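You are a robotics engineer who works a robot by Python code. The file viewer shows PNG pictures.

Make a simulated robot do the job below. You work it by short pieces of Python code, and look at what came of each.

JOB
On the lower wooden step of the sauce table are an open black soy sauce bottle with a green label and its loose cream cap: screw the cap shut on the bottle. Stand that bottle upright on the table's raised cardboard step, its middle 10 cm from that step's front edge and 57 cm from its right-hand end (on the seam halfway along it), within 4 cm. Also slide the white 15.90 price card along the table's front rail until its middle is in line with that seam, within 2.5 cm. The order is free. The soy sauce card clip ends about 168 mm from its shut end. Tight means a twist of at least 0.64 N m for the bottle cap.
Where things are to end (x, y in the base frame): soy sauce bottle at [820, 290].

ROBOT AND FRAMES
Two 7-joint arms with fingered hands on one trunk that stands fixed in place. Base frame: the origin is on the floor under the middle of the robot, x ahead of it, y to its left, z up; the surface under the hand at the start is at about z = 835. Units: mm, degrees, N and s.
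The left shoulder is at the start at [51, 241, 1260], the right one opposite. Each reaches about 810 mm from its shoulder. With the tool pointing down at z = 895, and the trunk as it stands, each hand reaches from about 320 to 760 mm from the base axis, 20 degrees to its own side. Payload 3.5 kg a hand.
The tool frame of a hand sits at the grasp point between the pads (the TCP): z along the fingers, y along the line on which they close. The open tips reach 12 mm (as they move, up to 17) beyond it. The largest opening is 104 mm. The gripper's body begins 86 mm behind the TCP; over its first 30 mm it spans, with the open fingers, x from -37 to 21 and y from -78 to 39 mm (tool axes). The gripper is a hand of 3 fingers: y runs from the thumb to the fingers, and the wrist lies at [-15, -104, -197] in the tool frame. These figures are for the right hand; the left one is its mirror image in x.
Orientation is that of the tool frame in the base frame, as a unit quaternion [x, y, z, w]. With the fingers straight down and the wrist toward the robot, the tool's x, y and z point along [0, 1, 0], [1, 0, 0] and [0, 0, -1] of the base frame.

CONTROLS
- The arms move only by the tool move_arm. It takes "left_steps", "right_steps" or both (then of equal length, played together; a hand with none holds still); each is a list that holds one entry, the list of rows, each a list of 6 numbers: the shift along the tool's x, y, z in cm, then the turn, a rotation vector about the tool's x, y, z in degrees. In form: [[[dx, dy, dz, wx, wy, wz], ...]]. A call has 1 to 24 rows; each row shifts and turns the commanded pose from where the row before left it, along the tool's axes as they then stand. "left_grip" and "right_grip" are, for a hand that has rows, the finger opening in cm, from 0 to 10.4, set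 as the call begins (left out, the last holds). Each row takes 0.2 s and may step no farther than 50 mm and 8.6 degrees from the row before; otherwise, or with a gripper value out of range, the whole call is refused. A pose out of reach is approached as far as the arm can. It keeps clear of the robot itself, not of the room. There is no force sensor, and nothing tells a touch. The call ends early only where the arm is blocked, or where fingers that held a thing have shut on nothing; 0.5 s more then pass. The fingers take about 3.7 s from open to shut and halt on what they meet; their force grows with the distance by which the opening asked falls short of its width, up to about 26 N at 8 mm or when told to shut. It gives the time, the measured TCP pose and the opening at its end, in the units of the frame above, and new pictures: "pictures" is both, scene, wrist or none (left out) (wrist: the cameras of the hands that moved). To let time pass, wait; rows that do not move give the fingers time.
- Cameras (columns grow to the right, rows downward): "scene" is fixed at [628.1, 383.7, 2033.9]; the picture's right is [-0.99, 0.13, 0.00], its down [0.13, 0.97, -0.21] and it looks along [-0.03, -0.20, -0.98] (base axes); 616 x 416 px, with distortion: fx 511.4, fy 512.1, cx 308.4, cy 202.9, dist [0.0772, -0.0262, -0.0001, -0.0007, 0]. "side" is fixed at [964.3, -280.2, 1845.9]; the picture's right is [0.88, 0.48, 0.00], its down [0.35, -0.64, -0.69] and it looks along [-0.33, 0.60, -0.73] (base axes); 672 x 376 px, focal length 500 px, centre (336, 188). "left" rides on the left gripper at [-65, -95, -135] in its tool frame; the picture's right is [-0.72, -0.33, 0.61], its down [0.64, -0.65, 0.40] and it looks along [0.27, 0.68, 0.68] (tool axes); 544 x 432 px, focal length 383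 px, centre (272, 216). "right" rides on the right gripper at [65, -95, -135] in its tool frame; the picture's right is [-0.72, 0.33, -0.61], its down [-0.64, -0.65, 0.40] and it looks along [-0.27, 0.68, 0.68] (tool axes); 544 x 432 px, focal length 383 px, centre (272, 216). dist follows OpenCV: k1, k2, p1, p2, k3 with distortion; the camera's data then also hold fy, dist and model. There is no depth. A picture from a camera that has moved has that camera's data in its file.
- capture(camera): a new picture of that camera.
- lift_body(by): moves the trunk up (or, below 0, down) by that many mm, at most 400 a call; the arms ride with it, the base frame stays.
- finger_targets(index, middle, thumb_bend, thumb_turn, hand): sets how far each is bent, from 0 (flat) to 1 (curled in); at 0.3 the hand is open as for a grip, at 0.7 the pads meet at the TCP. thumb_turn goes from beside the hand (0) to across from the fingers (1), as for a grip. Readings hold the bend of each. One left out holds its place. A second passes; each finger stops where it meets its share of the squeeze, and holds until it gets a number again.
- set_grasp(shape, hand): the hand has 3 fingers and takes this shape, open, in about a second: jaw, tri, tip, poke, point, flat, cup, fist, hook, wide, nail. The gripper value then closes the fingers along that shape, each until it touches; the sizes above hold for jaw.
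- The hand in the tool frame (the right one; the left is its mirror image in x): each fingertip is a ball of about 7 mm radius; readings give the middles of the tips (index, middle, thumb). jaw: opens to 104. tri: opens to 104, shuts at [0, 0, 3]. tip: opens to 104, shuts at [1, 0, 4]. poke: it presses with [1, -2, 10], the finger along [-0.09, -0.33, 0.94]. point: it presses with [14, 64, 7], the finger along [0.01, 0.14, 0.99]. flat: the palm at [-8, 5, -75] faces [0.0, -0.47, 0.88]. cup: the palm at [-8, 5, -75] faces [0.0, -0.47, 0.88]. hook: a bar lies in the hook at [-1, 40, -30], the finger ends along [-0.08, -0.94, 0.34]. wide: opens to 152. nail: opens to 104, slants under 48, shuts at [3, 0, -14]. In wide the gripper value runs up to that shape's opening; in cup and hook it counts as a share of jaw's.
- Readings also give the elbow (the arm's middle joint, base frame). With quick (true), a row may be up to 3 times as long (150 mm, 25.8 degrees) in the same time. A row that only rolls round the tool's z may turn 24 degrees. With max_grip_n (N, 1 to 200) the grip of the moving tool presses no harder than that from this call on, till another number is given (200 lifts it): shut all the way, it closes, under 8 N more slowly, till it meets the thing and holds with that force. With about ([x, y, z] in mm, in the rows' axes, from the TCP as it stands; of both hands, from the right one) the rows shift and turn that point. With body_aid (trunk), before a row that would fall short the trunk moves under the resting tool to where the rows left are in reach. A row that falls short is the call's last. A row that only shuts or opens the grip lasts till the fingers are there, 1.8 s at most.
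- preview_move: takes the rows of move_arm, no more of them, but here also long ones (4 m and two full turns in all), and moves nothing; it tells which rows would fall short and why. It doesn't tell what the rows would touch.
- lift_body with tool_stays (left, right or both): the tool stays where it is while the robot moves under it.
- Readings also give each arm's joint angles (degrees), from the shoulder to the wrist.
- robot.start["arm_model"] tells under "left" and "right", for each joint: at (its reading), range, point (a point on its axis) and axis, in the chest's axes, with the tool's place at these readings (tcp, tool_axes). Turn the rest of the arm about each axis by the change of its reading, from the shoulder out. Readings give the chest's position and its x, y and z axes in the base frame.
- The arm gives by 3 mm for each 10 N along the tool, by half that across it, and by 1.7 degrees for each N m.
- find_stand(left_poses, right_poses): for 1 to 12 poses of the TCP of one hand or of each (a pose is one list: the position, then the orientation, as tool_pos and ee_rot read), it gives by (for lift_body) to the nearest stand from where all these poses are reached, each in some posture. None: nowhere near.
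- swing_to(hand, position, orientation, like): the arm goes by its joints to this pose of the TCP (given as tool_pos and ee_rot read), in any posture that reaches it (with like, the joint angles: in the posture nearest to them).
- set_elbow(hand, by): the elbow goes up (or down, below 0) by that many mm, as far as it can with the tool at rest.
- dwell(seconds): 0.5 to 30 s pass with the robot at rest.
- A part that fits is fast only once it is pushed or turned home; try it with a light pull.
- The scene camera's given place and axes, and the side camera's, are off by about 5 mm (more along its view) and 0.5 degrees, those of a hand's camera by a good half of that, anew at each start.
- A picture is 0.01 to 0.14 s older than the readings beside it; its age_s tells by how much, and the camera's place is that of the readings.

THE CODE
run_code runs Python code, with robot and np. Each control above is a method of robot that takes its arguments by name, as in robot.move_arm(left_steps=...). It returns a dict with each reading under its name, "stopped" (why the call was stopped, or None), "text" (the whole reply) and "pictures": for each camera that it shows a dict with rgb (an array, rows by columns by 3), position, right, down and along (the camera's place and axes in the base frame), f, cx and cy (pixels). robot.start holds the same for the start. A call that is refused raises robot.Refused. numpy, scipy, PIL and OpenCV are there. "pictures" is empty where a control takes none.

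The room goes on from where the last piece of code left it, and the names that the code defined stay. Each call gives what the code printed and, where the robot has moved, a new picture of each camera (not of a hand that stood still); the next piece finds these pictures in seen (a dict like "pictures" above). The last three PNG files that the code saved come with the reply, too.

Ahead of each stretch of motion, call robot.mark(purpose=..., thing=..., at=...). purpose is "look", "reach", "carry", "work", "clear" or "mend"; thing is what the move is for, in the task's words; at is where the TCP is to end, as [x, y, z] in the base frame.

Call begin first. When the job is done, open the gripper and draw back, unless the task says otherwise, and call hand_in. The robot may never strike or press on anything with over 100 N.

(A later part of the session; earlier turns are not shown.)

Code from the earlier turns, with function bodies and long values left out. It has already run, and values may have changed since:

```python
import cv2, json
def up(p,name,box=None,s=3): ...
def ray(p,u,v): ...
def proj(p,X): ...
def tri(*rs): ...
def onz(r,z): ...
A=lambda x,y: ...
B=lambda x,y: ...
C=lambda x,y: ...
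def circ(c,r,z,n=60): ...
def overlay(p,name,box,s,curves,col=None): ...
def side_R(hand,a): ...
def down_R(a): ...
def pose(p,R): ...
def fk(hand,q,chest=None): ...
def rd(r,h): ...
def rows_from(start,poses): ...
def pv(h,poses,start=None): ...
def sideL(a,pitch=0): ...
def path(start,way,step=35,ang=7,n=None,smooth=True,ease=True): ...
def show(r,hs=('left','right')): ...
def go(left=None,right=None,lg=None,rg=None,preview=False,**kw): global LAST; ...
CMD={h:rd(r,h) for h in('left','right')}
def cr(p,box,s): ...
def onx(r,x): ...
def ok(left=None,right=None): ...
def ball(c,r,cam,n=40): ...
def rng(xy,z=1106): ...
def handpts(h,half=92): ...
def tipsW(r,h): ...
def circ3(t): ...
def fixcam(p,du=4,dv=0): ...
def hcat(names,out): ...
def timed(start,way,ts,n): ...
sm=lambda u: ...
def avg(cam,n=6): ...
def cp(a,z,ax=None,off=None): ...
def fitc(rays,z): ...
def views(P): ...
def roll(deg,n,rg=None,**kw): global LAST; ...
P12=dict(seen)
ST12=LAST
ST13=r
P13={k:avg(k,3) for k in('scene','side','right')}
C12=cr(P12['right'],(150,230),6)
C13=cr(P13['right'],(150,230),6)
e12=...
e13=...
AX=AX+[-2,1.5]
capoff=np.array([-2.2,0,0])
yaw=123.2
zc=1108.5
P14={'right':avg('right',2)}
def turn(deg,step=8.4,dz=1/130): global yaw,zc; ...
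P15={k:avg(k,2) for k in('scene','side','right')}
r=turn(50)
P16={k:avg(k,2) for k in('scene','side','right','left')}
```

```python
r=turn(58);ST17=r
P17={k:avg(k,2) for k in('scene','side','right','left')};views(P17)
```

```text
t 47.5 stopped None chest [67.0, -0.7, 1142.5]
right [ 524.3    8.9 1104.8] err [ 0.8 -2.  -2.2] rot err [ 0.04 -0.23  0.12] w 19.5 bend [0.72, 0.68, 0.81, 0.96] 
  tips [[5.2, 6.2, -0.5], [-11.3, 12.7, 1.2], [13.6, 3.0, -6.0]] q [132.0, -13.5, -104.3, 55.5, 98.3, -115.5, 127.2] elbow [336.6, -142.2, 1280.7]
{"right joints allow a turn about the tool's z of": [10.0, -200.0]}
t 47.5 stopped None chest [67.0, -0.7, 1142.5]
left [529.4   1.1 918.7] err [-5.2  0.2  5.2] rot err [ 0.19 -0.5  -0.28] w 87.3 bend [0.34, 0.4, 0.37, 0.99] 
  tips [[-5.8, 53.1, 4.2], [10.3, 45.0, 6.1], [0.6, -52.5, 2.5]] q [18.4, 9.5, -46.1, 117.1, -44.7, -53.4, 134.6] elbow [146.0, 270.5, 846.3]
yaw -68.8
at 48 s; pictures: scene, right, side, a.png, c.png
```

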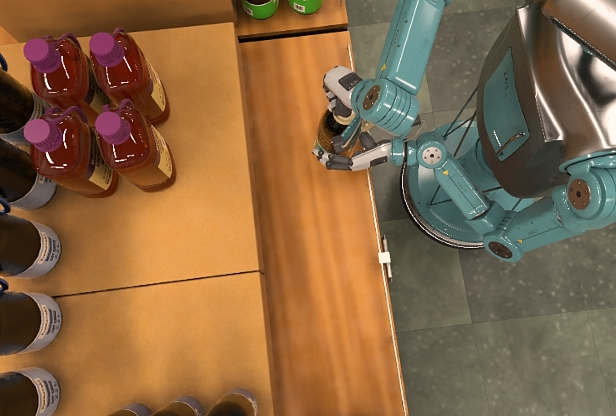

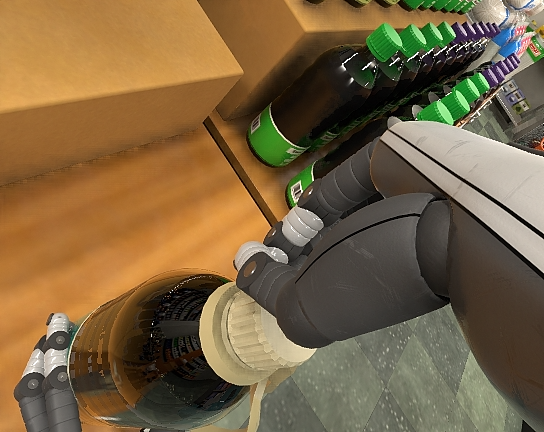

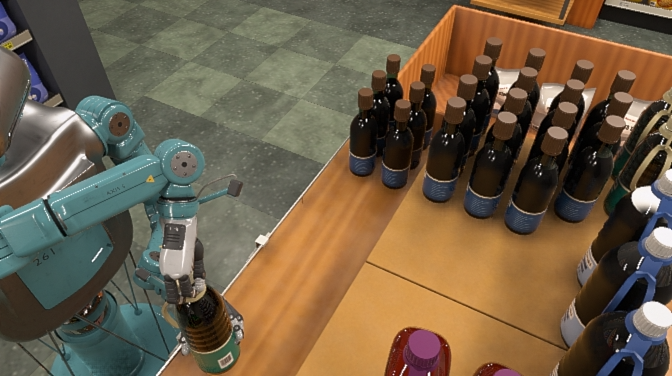

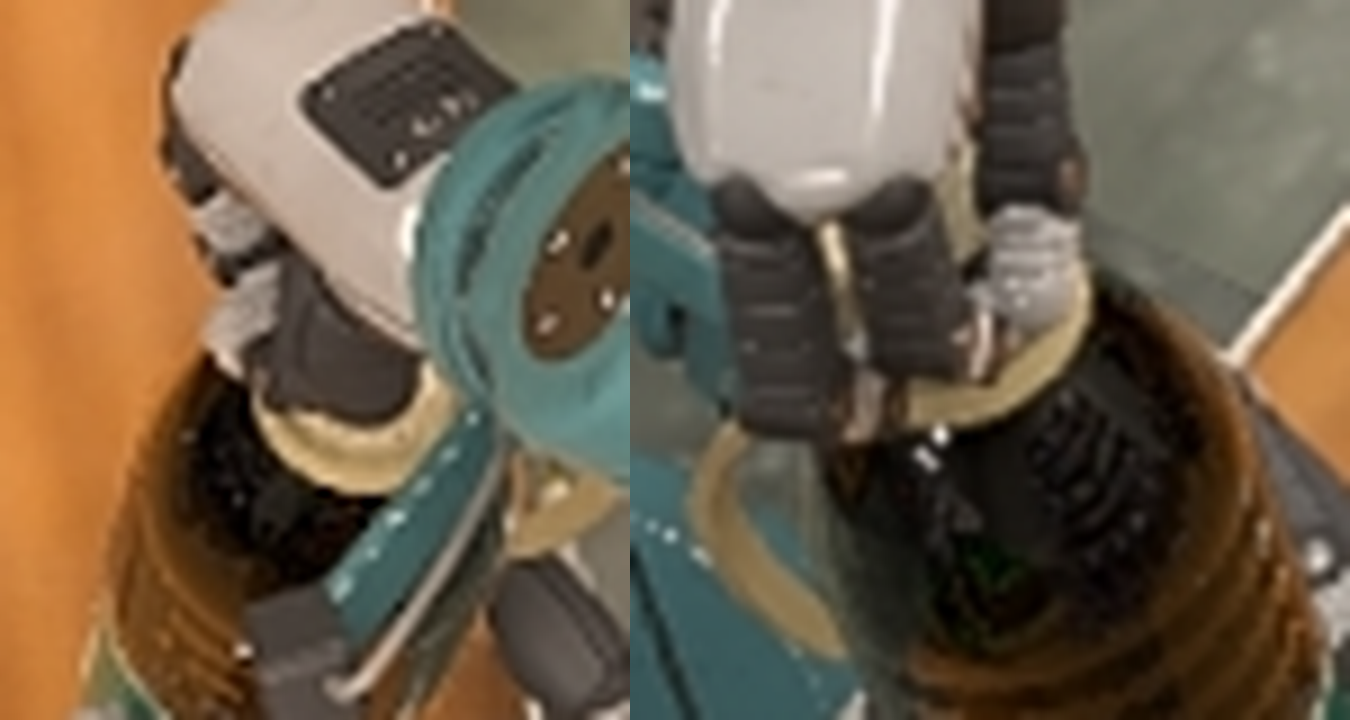

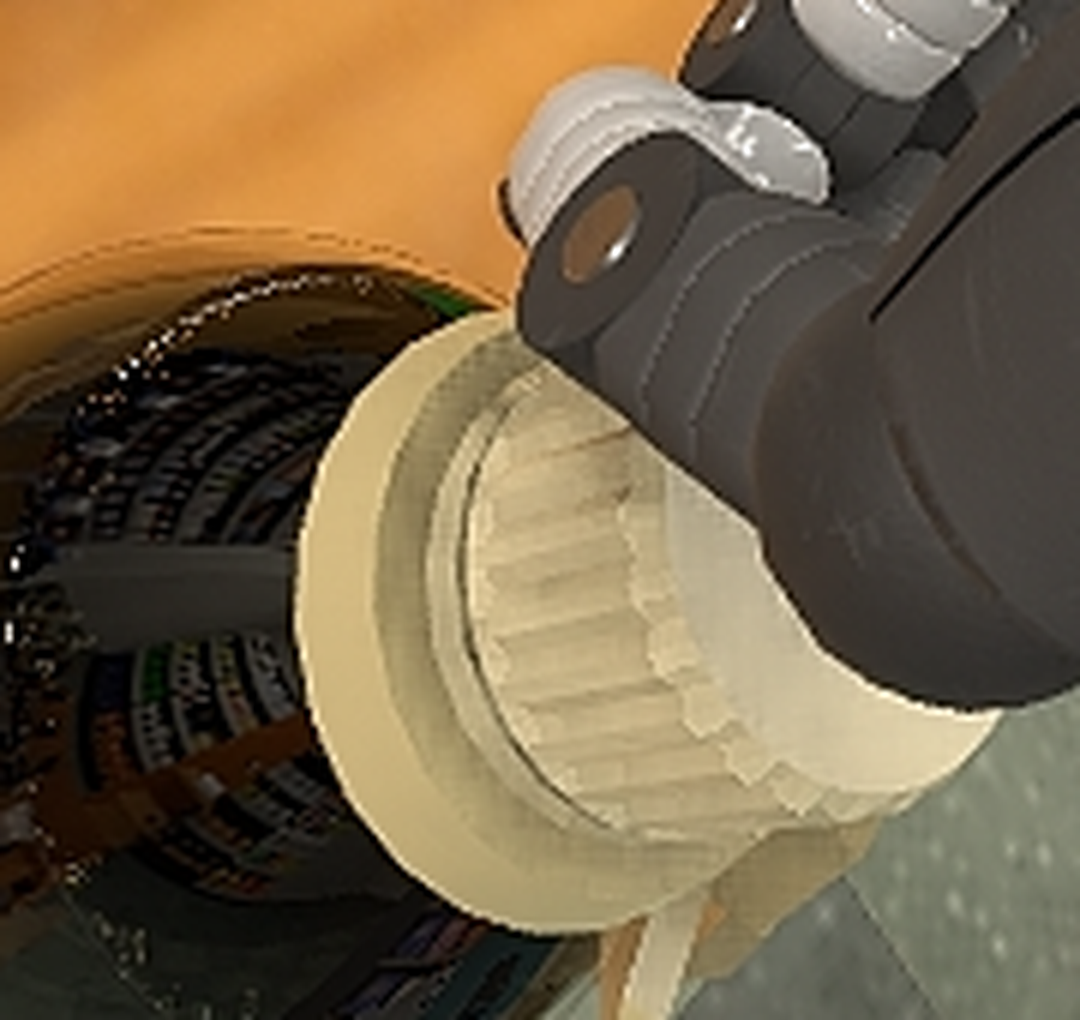

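```python
robot.mark(purpose='mend',thing='cream cap: grip anew after the fingers slid off',at=[float(v) for v in cp(-10,1107)[0].round()])
r=go(right=[cp(yaw,zc+1)],rg=5.6);ST18=r;show(r,['left'])
P18={k:avg(k,2) for k in('scene','side','right','left')};views(P18)
up(P16['left'],'t1.png',None,1);up(P17['left'],'t2.png',None,1);up(P18['left'],'t3.png',None,1);hcat(['t1.png','t2.png','t3.png'],'b.png')
```

```text
t 48.3 stopped None chest [66.2, -0.2, 1142.7]
right [ 525.3    7.9 1110.4] err [ 1.8 -3.   2.4] rot err [ 0.08 -0.45 -0.58] w 43.9 bend [0.51, 0.51, 0.54, 0.98] 
  tips [[6.2, 32.4, 4.4], [-10.5, 32.6, 3.8], [7.1, -25.0, 2.1]] q [132.1, -13.7, -104.3, 54.3, 98.3, -115.8, 127.0] elbow [330.5, -141.7, 1281.8]
{"right joints allow a turn about the tool's z of": [10.0, -200.0]}
t 48.3 stopped None chest [66.2, -0.2, 1142.7]
left [527.8   2.5 918.1] err [-6.8  1.6  4.6] rot err [ 0.24 -1.15  0.3 ] w 88.3 bend [0.34, 0.4, 0.36, 0.98] 
  tips [[-5.8, 53.1, 4.2], [10.3, 45.0, 6.1], [-0.6, -53.1, 3.7]] q [17.9, 9.4, -46.0, 117.1, -46.1, -53.2, 135.4] elbow [146.3, 268.5, 841.2]
at 48 s; pictures: scene, right, side, a.png, c.png, b.png
```

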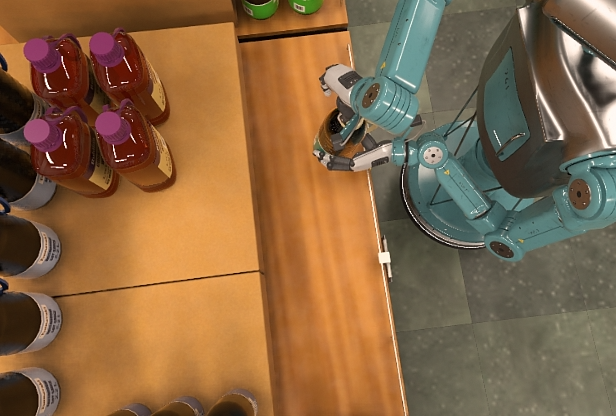

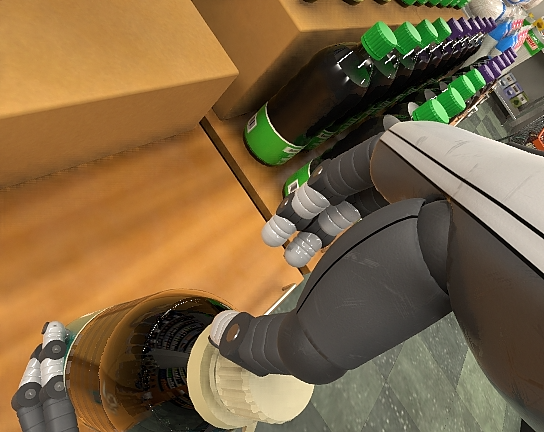

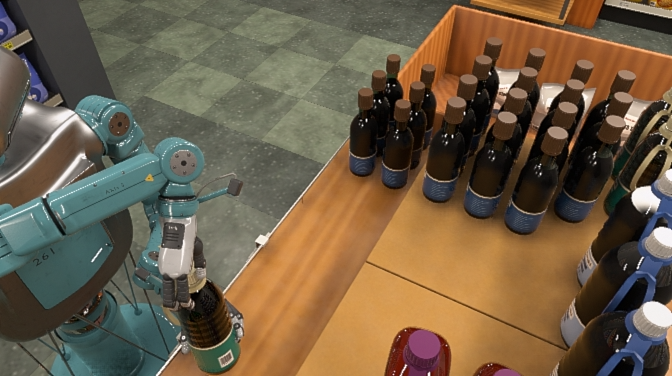

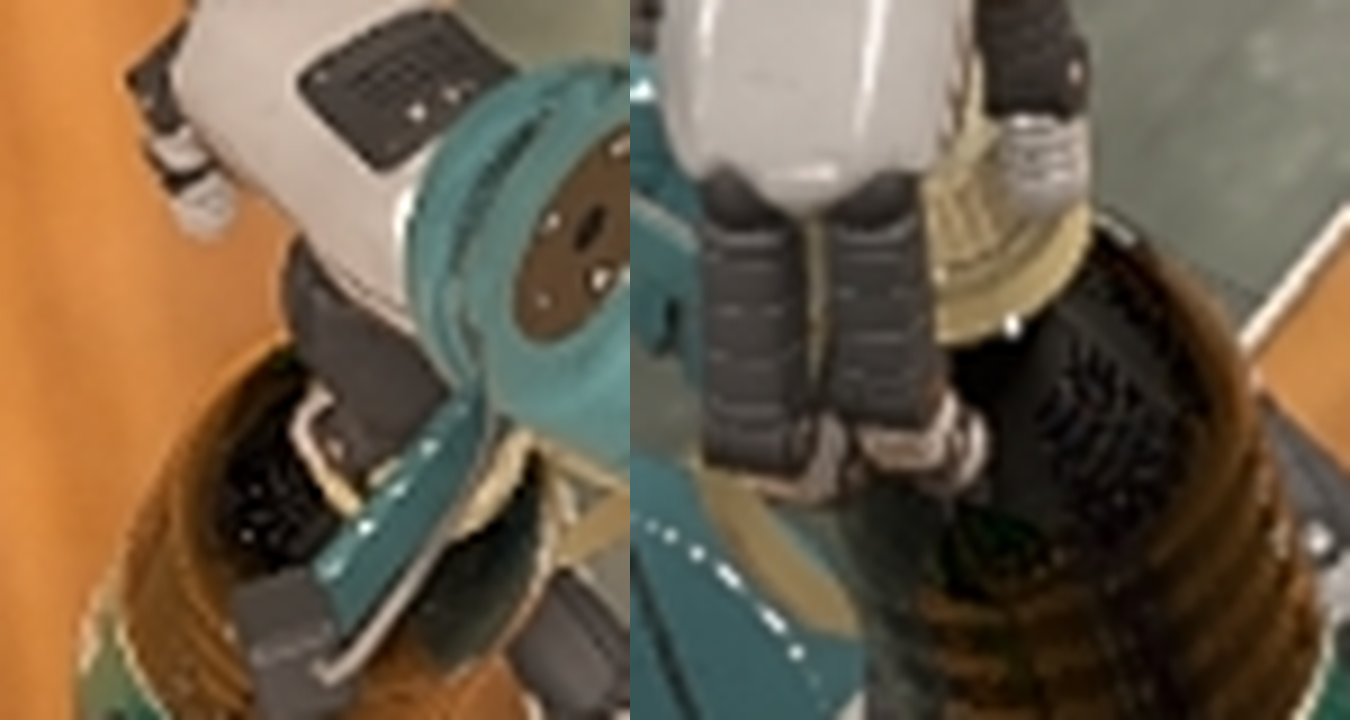

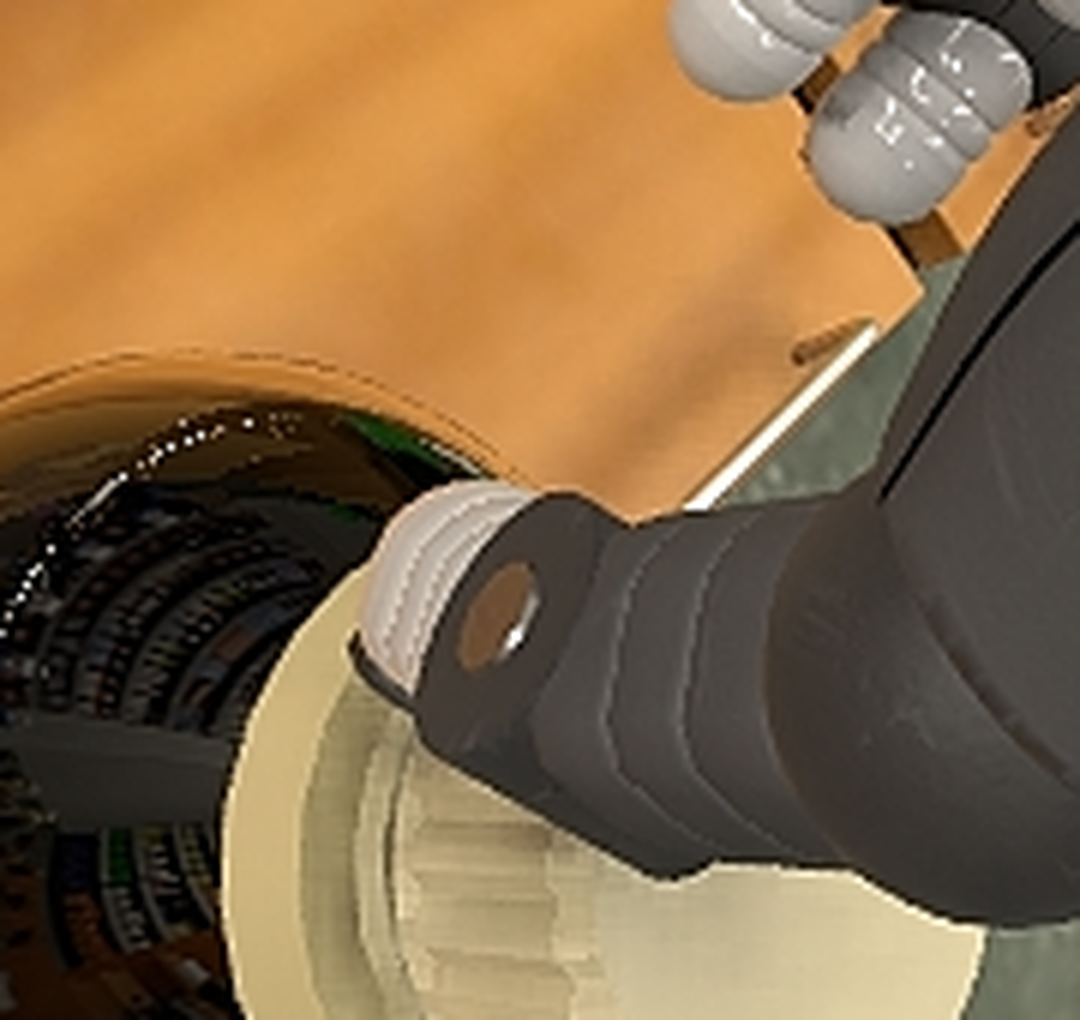

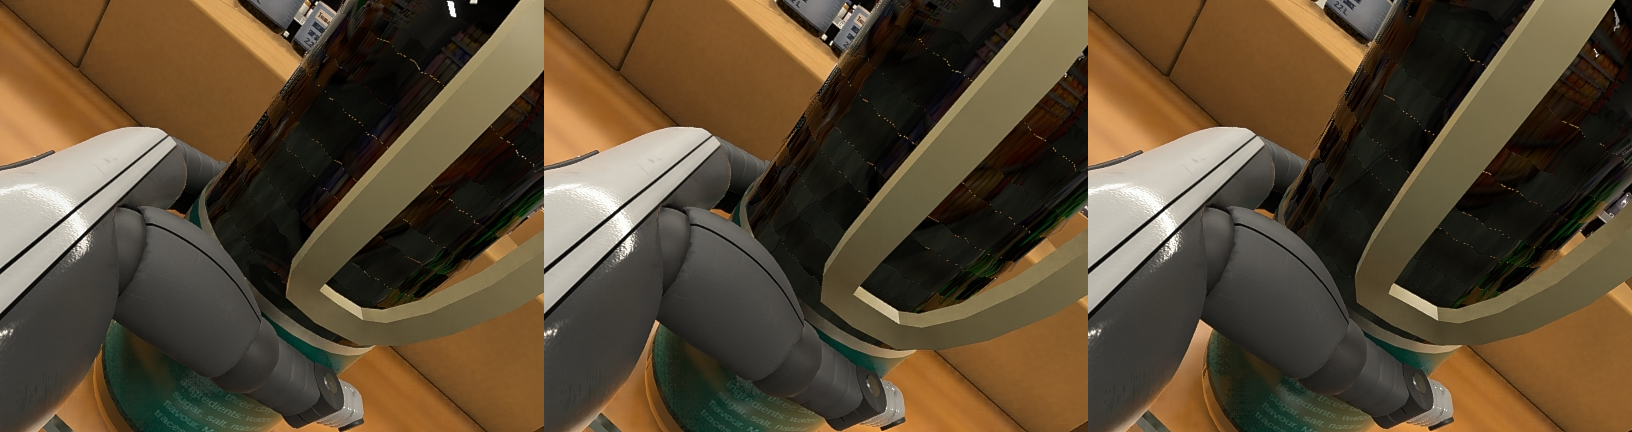

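```python
p0,R0=CMD['right']
pr=[(p0+np.array(d),R0) for d in [(4,-2,2),(9,-5,6),(13,-8,12),(15,-10,20),(15,-10,28)]]
if ok(right=pr):
    r=go(right=pr);ST19=r;show(r,['left'])
    P19={k:avg(k,2) for k in('scene','side','right','left')};views(P19)
    up(P16['left'],'t1.png',None,1);up(P19['left'],'t3.png',None,1);hcat(['t1.png','t3.png'],'b.png')
```

```text
t 50.3 stopped None chest [67.0, -1.0, 1143.3]
right [ 537.4    1.6 1134.9] err [-1.1  0.7 -1.1] rot err [ 0.13 -0.09  0.23] w 57.5 bend [0.48, 0.49, 0.47, 1.0] 
  tips [[6.2, 35.0, 3.8], [-11.1, 35.1, 3.4], [0.6, -36.5, 3.3]] q [135.0, -16.0, -108.5, 46.4, 100.8, -115.1, 118.7] elbow [324.6, -130.0, 1292.7]
{"right joints allow a turn about the tool's z of": [10.0, -190.0]}
t 50.3 stopped None chest [67.0, -1.0, 1143.3]
left [532.9  -2.5 915.2] err [-1.7 -3.4  1.7] rot err [0.33 0.84 0.02] w 88.4 bend [0.34, 0.4, 0.36, 0.98] 
  tips [[-5.8, 53.1, 4.2], [11.8, 46.3, 5.6], [0.0, -51.8, 3.4]] q [19.0, 8.6, -46.1, 116.3, -43.6, -54.6, 133.8] elbow [149.9, 265.5, 847.1]
at 50 s; pictures: scene, right, left, side, a.png, c.png, b.png
```

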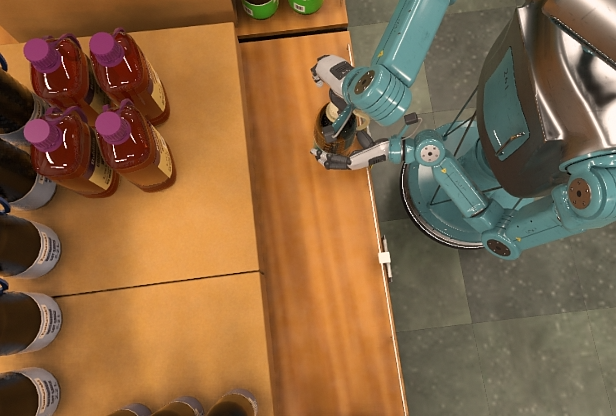

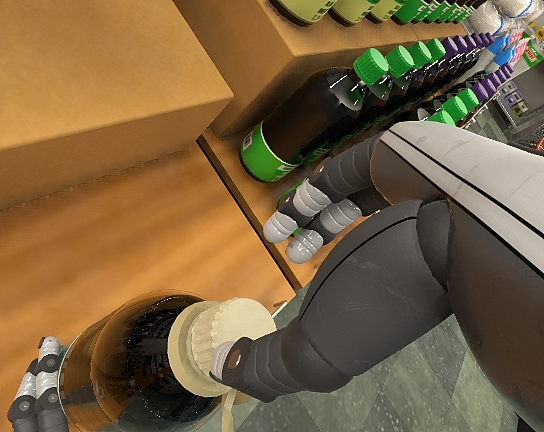

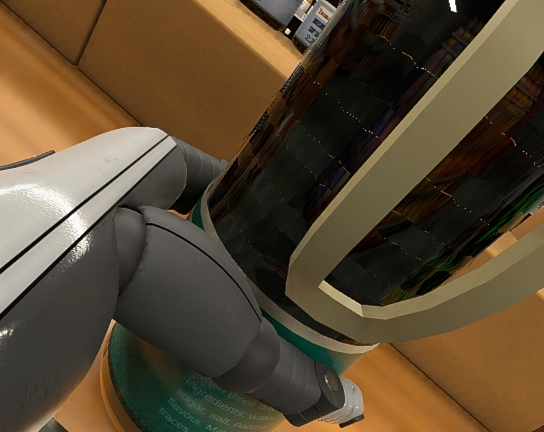

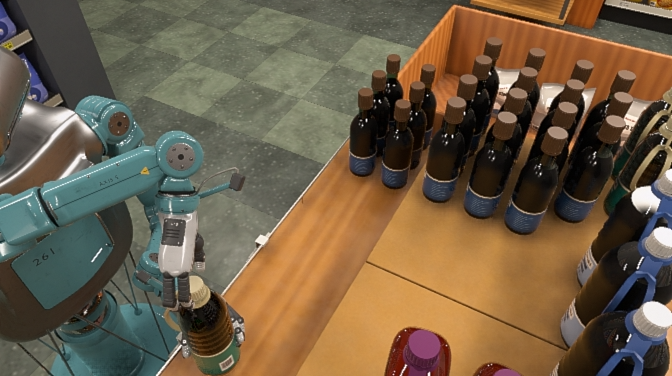

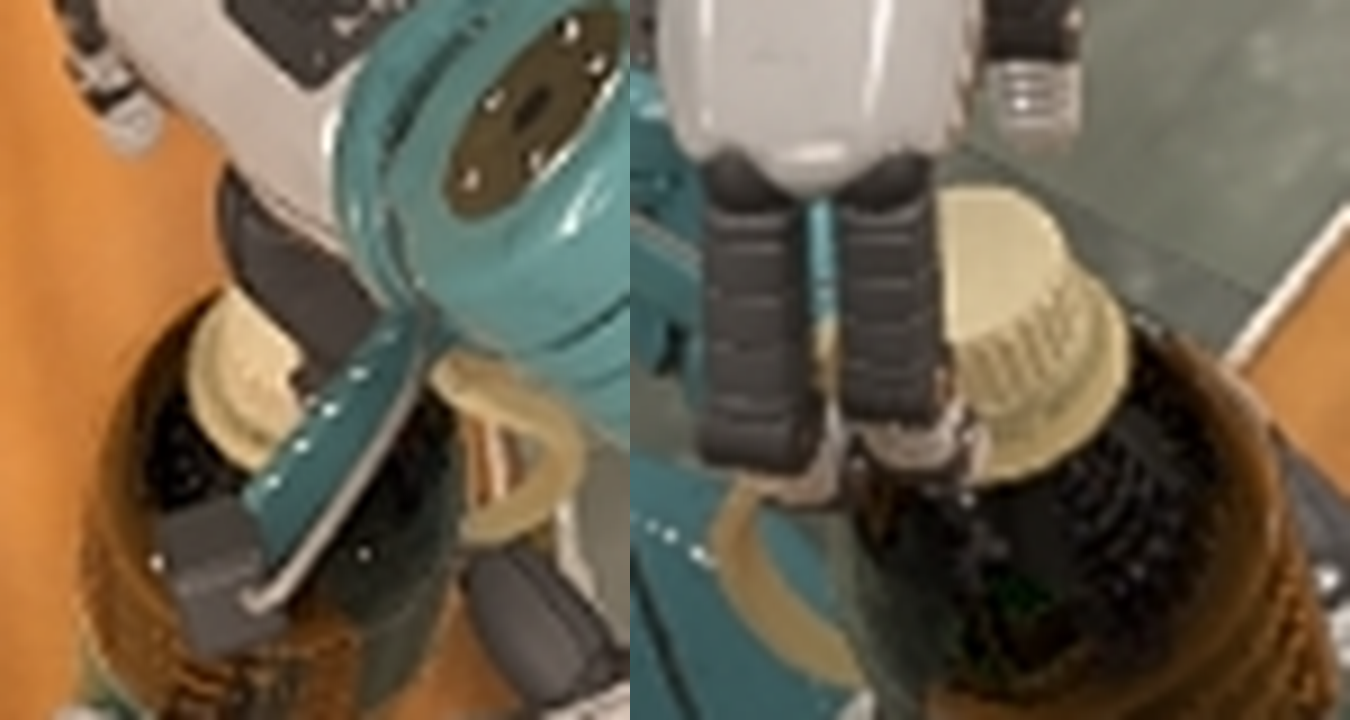

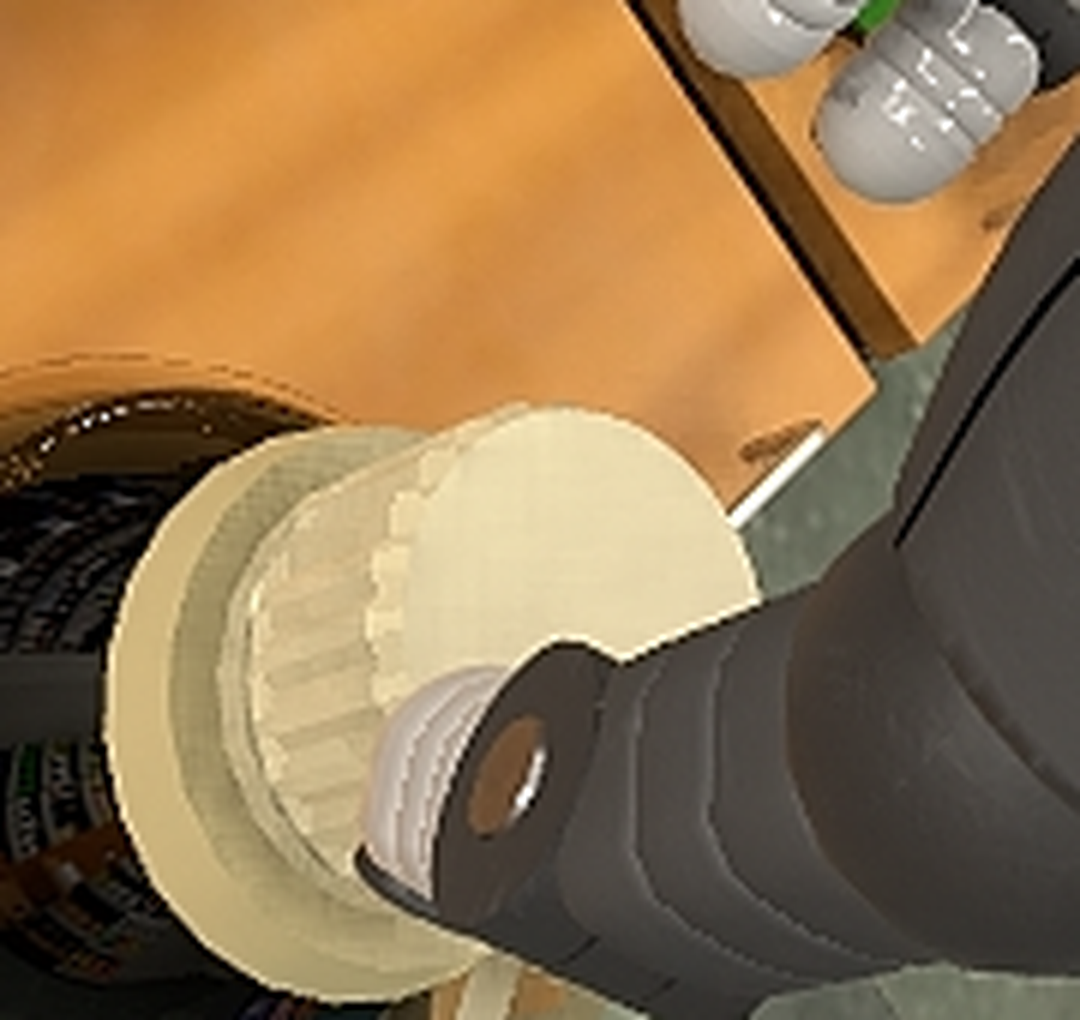

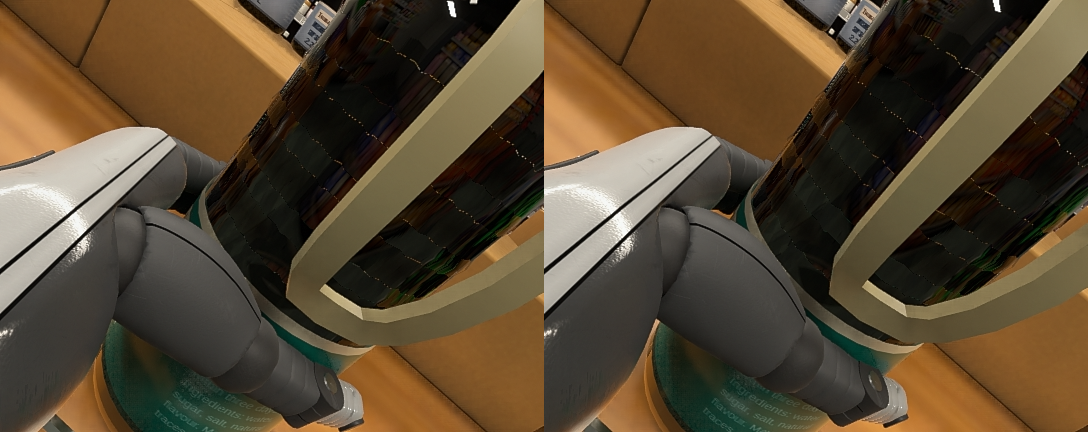

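```python
C19=cr(P19['right'],(150,230),6)
e19=[C19(*q) for q in [(548,405),(485,425),(432,485),(406,570),(408,660),(620,423),(685,470),(735,535),(759,598)]]
f19=fitc(e19,1113.7);f12=fitc(e12,1115);print(f19,f12)
o19=[C19(*q) for q in [(350,425),(250,445),(170,510),(118,610),(106,730),(135,850),(200,935),(280,988),(370,1003)]]
o12=[C12(*q) for q in [(520,216),(400,235),(320,300),(265,390),(250,480),(275,610),(345,720)]]
print(fitc(o19[2:-1],1078),fitc(o12[2:],1078))
```

```text
(array([524.36,   4.9 ,  17.55]), np.float64(0.51)) (array([521.78,   5.94,  17.4 ]), np.float64(0.2))
(array([524.61,   5.16,  25.05]), np.float64(0.15)) (array([522.75,   8.63,  23.08]), np.float64(0.08))
at 50 s; pictures: none, as the robot has not moved
```

```python
AX=np.array([524.,9.0]);capoff=np.array([-1.0,0,0]);yaw=-12.;zc=1107.
robot.mark(purpose='mend',thing='cream cap: grip anew after the fingers slid off',at=[float(v) for v in cp(yaw,zc)[0].round()])
pr=timed(CMD['right'],[cp(-43,1129),cp(yaw,zc)],[4,8],8)
if ok(right=pr):
    r=go(right=pr);ST20=r
    P20={k:avg(k,3) for k in('right',)};up(P20['right'],'b.png',(150,230,330,400),6)
    r=go(right=[cp(yaw,zc)]*4,rg=0,max_grip_n=200);ST21=r;show(r,['left'])
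    P21={k:avg(k,3) for k in('scene','side','right','left')};views(P21)
```

```text
t 52.4 stopped None chest [67.0, -0.9, 1142.7]
right [ 523.5    8.8 1105. ] err [-0.7 -1.2 -2. ] rot err [0.   0.   0.23] w 57.5 bend [0.48, 0.49, 0.47, 1.0] 
  tips [[6.2, 35.0, 3.8], [-11.1, 35.1, 3.4], [0.6, -36.5, 3.3]] q [131.3, 8.0, -95.2, 90.2, 83.2, -91.1, 92.2] elbow [349.4, -254.3, 1287.7]
{"right joints allow a turn about the tool's z of": [70.0, -150.0]}
t 54.5 stopped None chest [67.2, -1.1, 1142.7]
right [ 523.8    8.3 1104.7] err [-0.4 -1.7 -2.3] rot err [-0.09 -0.07 -0.02] w 27.6 bend [0.6, 0.6, 0.57, 1.0] 
  tips [[6.9, 21.1, 3.9], [-12.6, 21.0, 4.0], [-0.7, -24.5, 2.8]] q [131.3, 8.0, -95.2, 90.1, 83.2, -91.1, 92.3] elbow [349.4, -254.3, 1287.7]
{"right joints allow a turn about the tool's z of": [70.0, -150.0]}
t 54.5 stopped None chest [67.2, -1.1, 1142.7]
left [532.9  -2.9 915.6] err [-1.7 -3.8  2.1] rot err [ 0.17  1.08 -0.03] w 88.6 bend [0.33, 0.4, 0.36, 0.99] 
  tips [[-5.2, 54.4, 3.2], [12.4, 45.8, 6.1], [2.1, -52.4, 3.6]] q [19.1, 8.4, -46.1, 116.5, -43.3, -54.9, 133.5] elbow [150.5, 264.6, 843.5]
at 55 s; pictures: scene, right, side, b.png, a.png, c.png
```

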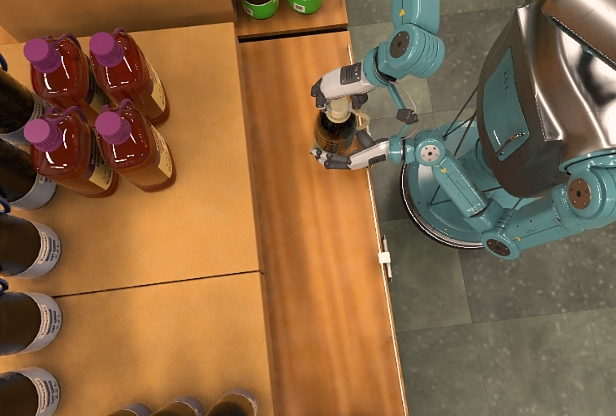

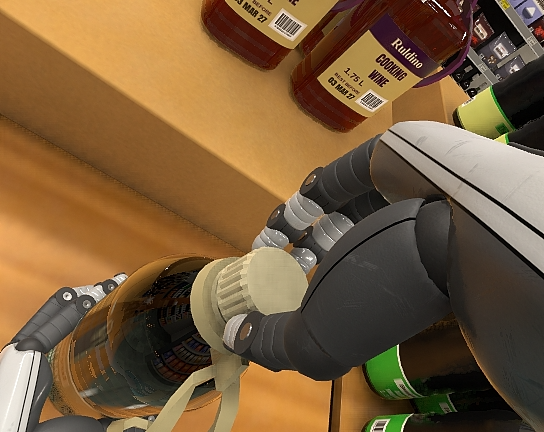

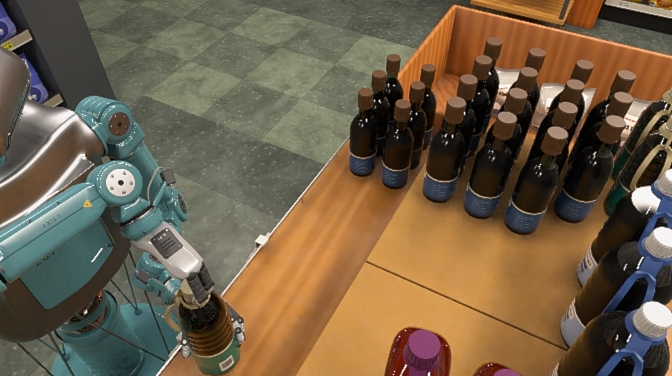

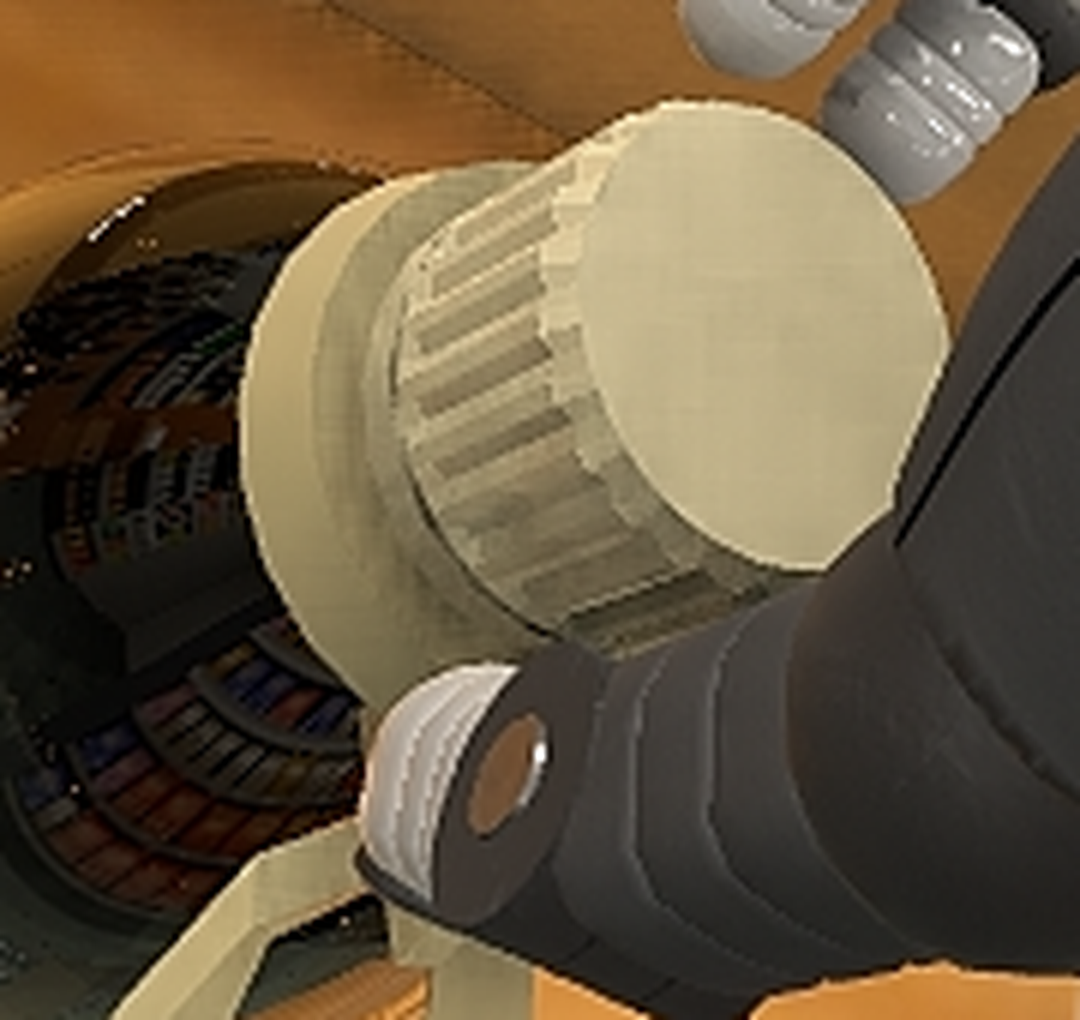

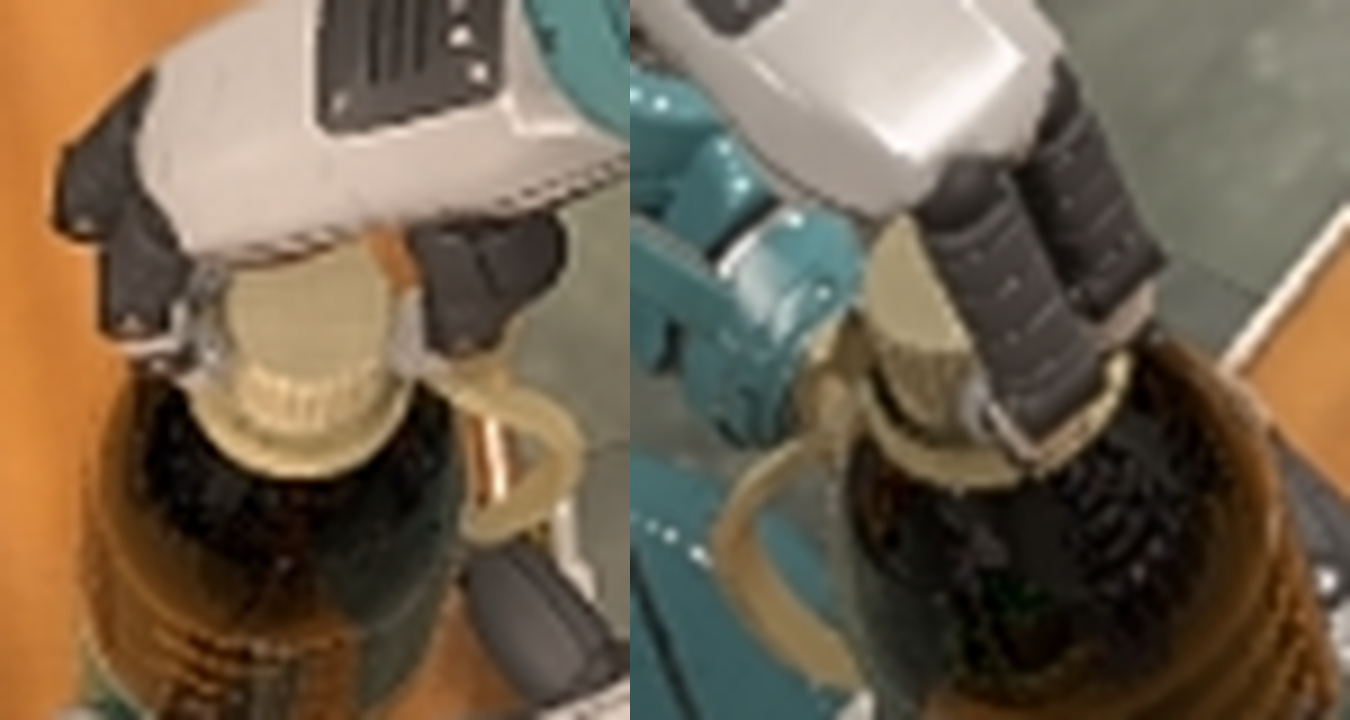

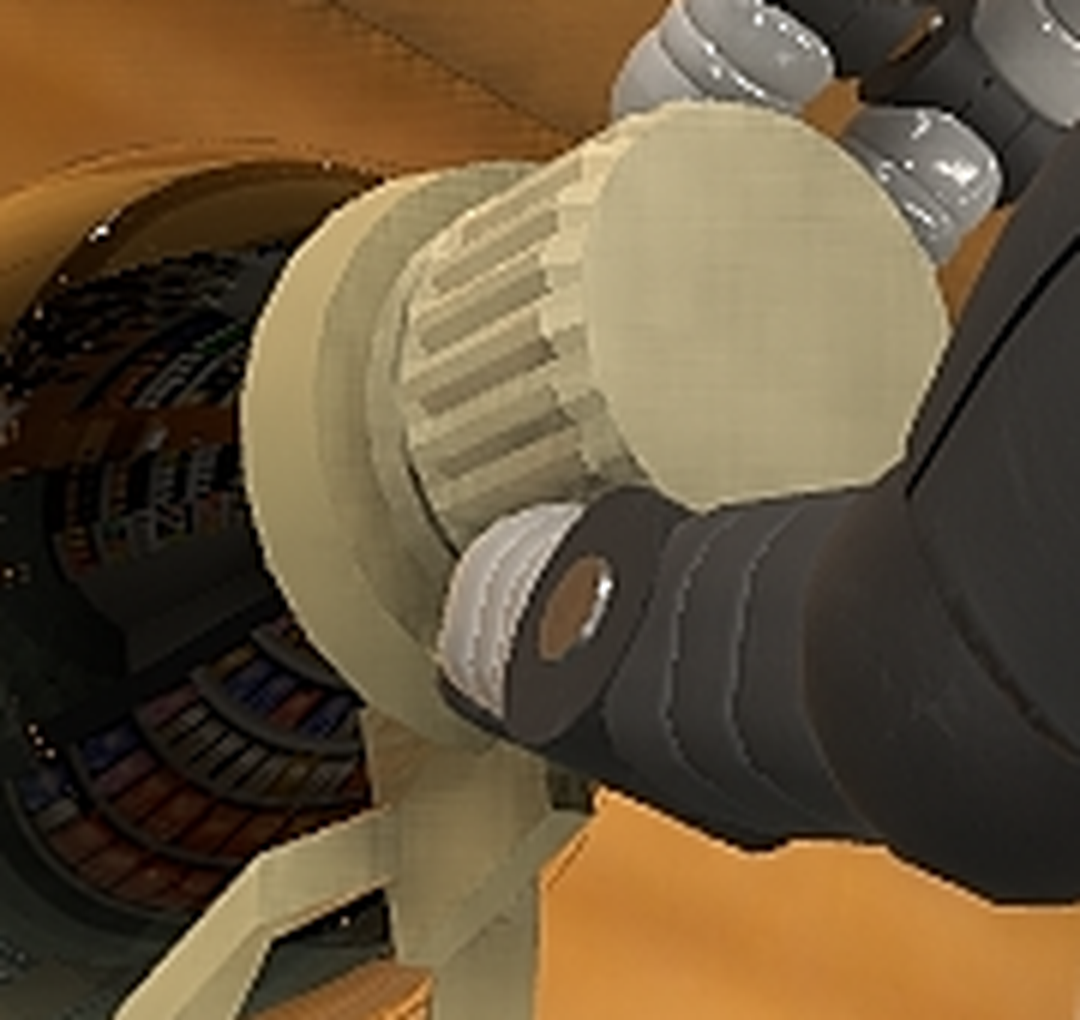

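```python
capoff=np.array([-2.7,-0.5,0]);AX=(CMD['right'][0]+CMD['right'][1]@capoff)[:2]
robot.mark(purpose='work',thing='cream cap: tighten it',at=[float(v) for v in cp(yaw-20,zc)[0].round()])
r=turn(8,step=4,dz=0);ST22=r
P22={k:avg(k,3) for k in('scene','side','right','left')};views(P22)
```

```text
t 55.4 stopped None chest [67.2, -1.1, 1142.7]
right [ 525.2    7.8 1104.5] err [ 0.6 -2.  -2.5] rot err [ 0.07 -0.09  0.46] w 27.5 bend [0.61, 0.59, 0.58, 1.0] 
  tips [[7.0, 20.8, 4.3], [-11.0, 21.2, 3.5], [-3.5, -23.4, 3.9]] q [131.5, 5.3, -95.9, 87.0, 84.2, -95.0, 98.1] elbow [350.3, -239.3, 1292.4]
{"right joints allow a turn about the tool's z of": [60.0, -150.0]}
t 55.4 stopped None chest [67.2, -1.1, 1142.7]
left [533.5  -2.4 916.4] err [-1.1 -3.3  2.9] rot err [ 0.2   0.99 -0.14] w 88.6 bend [0.33, 0.4, 0.36, 0.99] 
  tips [[-5.2, 54.4, 3.2], [12.4, 45.8, 6.1], [2.1, -52.4, 3.6]] q [19.2, 8.6, -46.1, 116.5, -43.1, -54.8, 133.4] elbow [150.6, 263.1, 846.7]
yaw -20.0
at 55 s; pictures: scene, right, side, a.png, c.png
```

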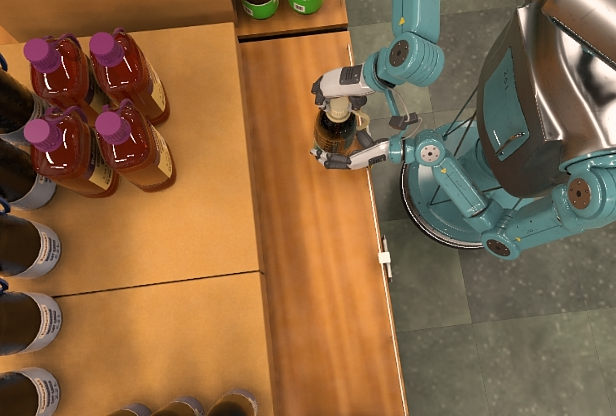

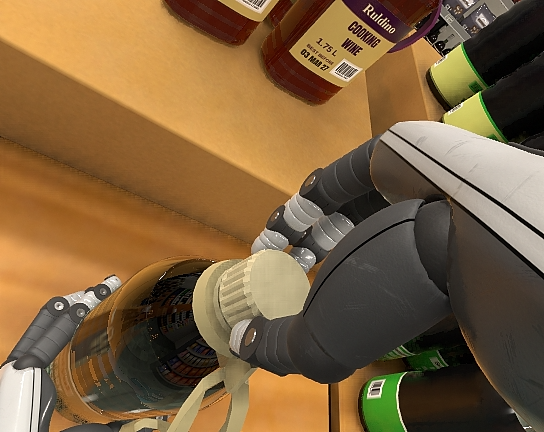

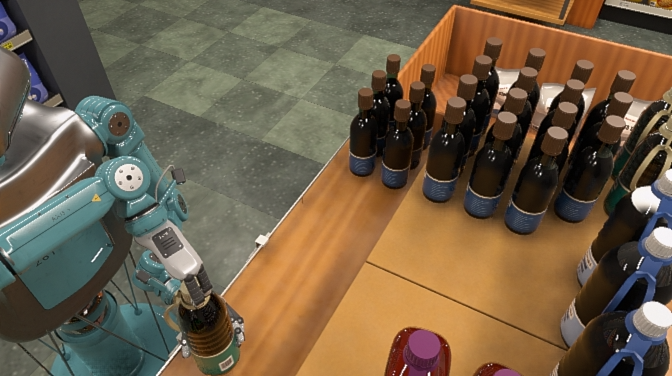

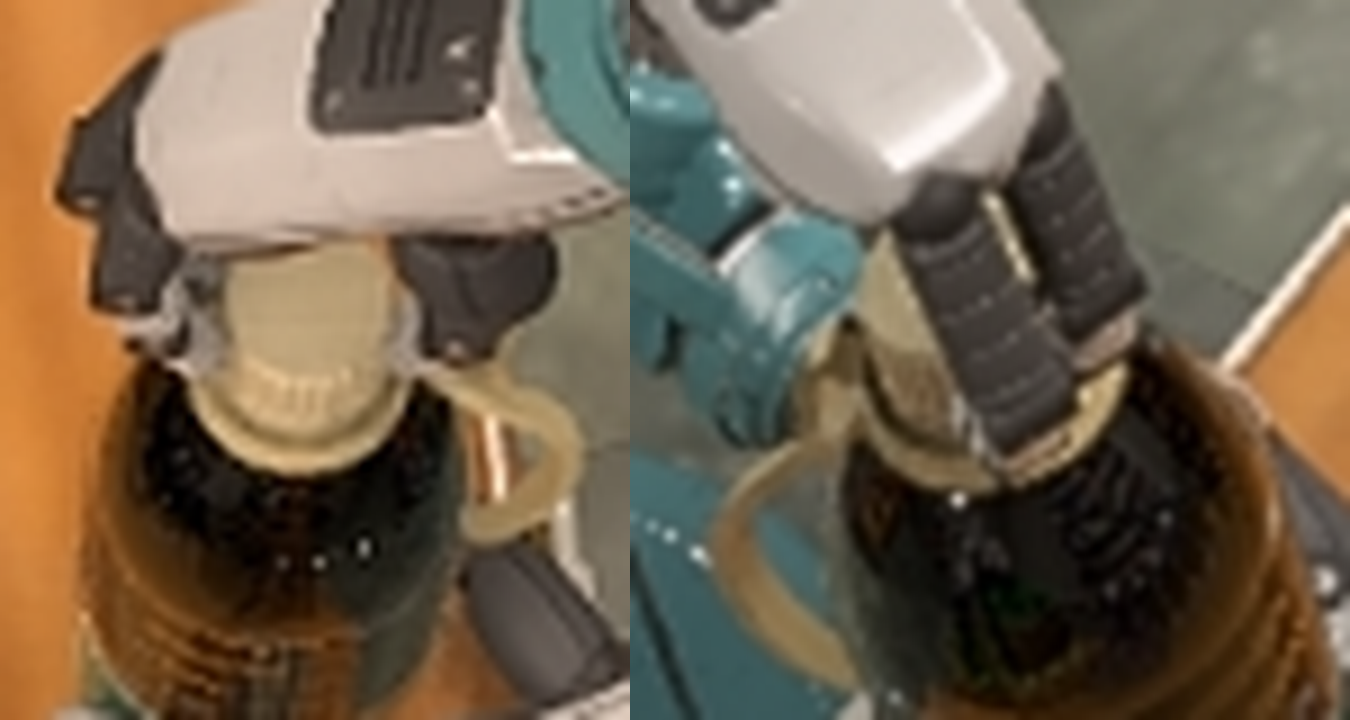

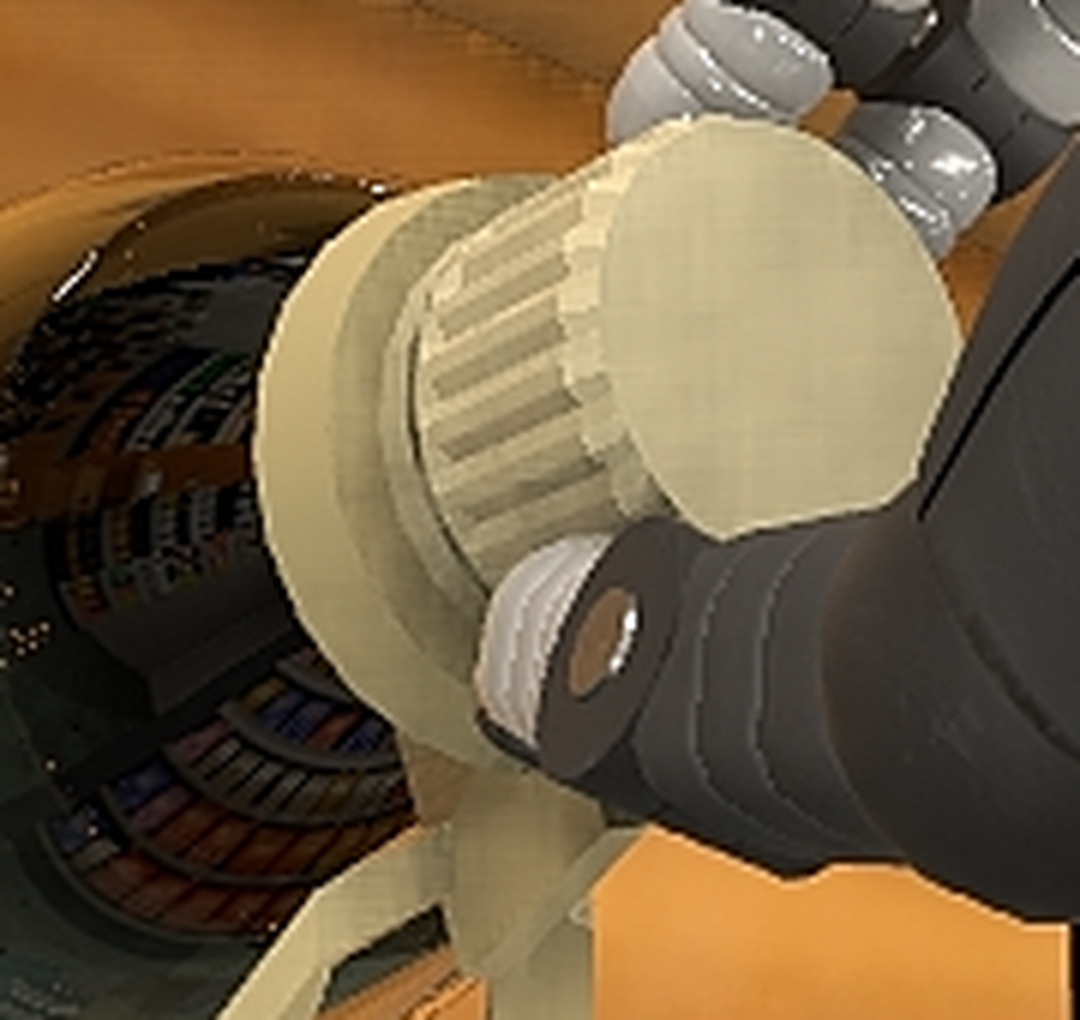

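```python
def imgyaw(Pa,Pb,deg,verbose=False):
    """yaw of the hand between two wrist pictures, from the background"""
    ga=cv2.cvtColor(np.asarray(Pa['rgb']).astype(np.uint8),cv2.COLOR_RGB2GRAY);gb=cv2.cvtColor(np.asarray(Pb['rgb']).astype(np.uint8),cv2.COLOR_RGB2GRAY)
    m=np.zeros_like(ga);m[:125,190:]=255
    s=cv2.SIFT_create();ka,da=s.detectAndCompute(ga,m);kb,db=s.detectAndCompute(gb,m)
    ms=[a for a,b in cv2.BFMatcher().knnMatch(da,db,k=2) if a.distance<.7*b.distance]
    return [(ka[a.queryIdx].pt,kb[a.trainIdx].pt) for a in ms]
AX=AX+(CMD['right'][1]@np.array([1.0,0,0]))[:2]
r=turn(8,step=4,dz=0);ST23=r
P23={k:avg(k,3) for k in('scene','side','right','left')};views(P23)
```

```text
t 56.2 stopped None chest [67.2, -0.8, 1142.7]
right [ 525.7    9.5 1105.2] err [ 0.5 -1.  -1.8] rot err [ 0.12 -0.2   0.67] w 25.1 bend [0.61, 0.59, 0.58, 1.0] 
  tips [[7.1, 19.0, 2.9], [-11.0, 21.2, 3.5], [-5.9, -23.2, 2.0]] q [131.7, 2.3, -96.5, 83.4, 85.4, -98.9, 103.8] elbow [348.3, -223.6, 1289.5]
{"right joints allow a turn about the tool's z of": [50.0, -160.0]}
t 56.2 stopped None chest [67.2, -0.8, 1142.7]
left [533.   -2.2 916.4] err [-1.6 -3.1  2.9] rot err [ 0.1   1.04 -0.57] w 88.5 bend [0.33, 0.4, 0.36, 0.99] 
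  tips [[-6.4, 54.8, 4.0], [11.8, 45.0, 5.9], [2.1, -52.4, 3.6]] q [19.2, 8.9, -46.1, 116.7, -42.7, -54.5, 133.4] elbow [151.2, 265.9, 843.8]
yaw -28.0
at 56 s; pictures: scene, right, side, a.png, c.png
```

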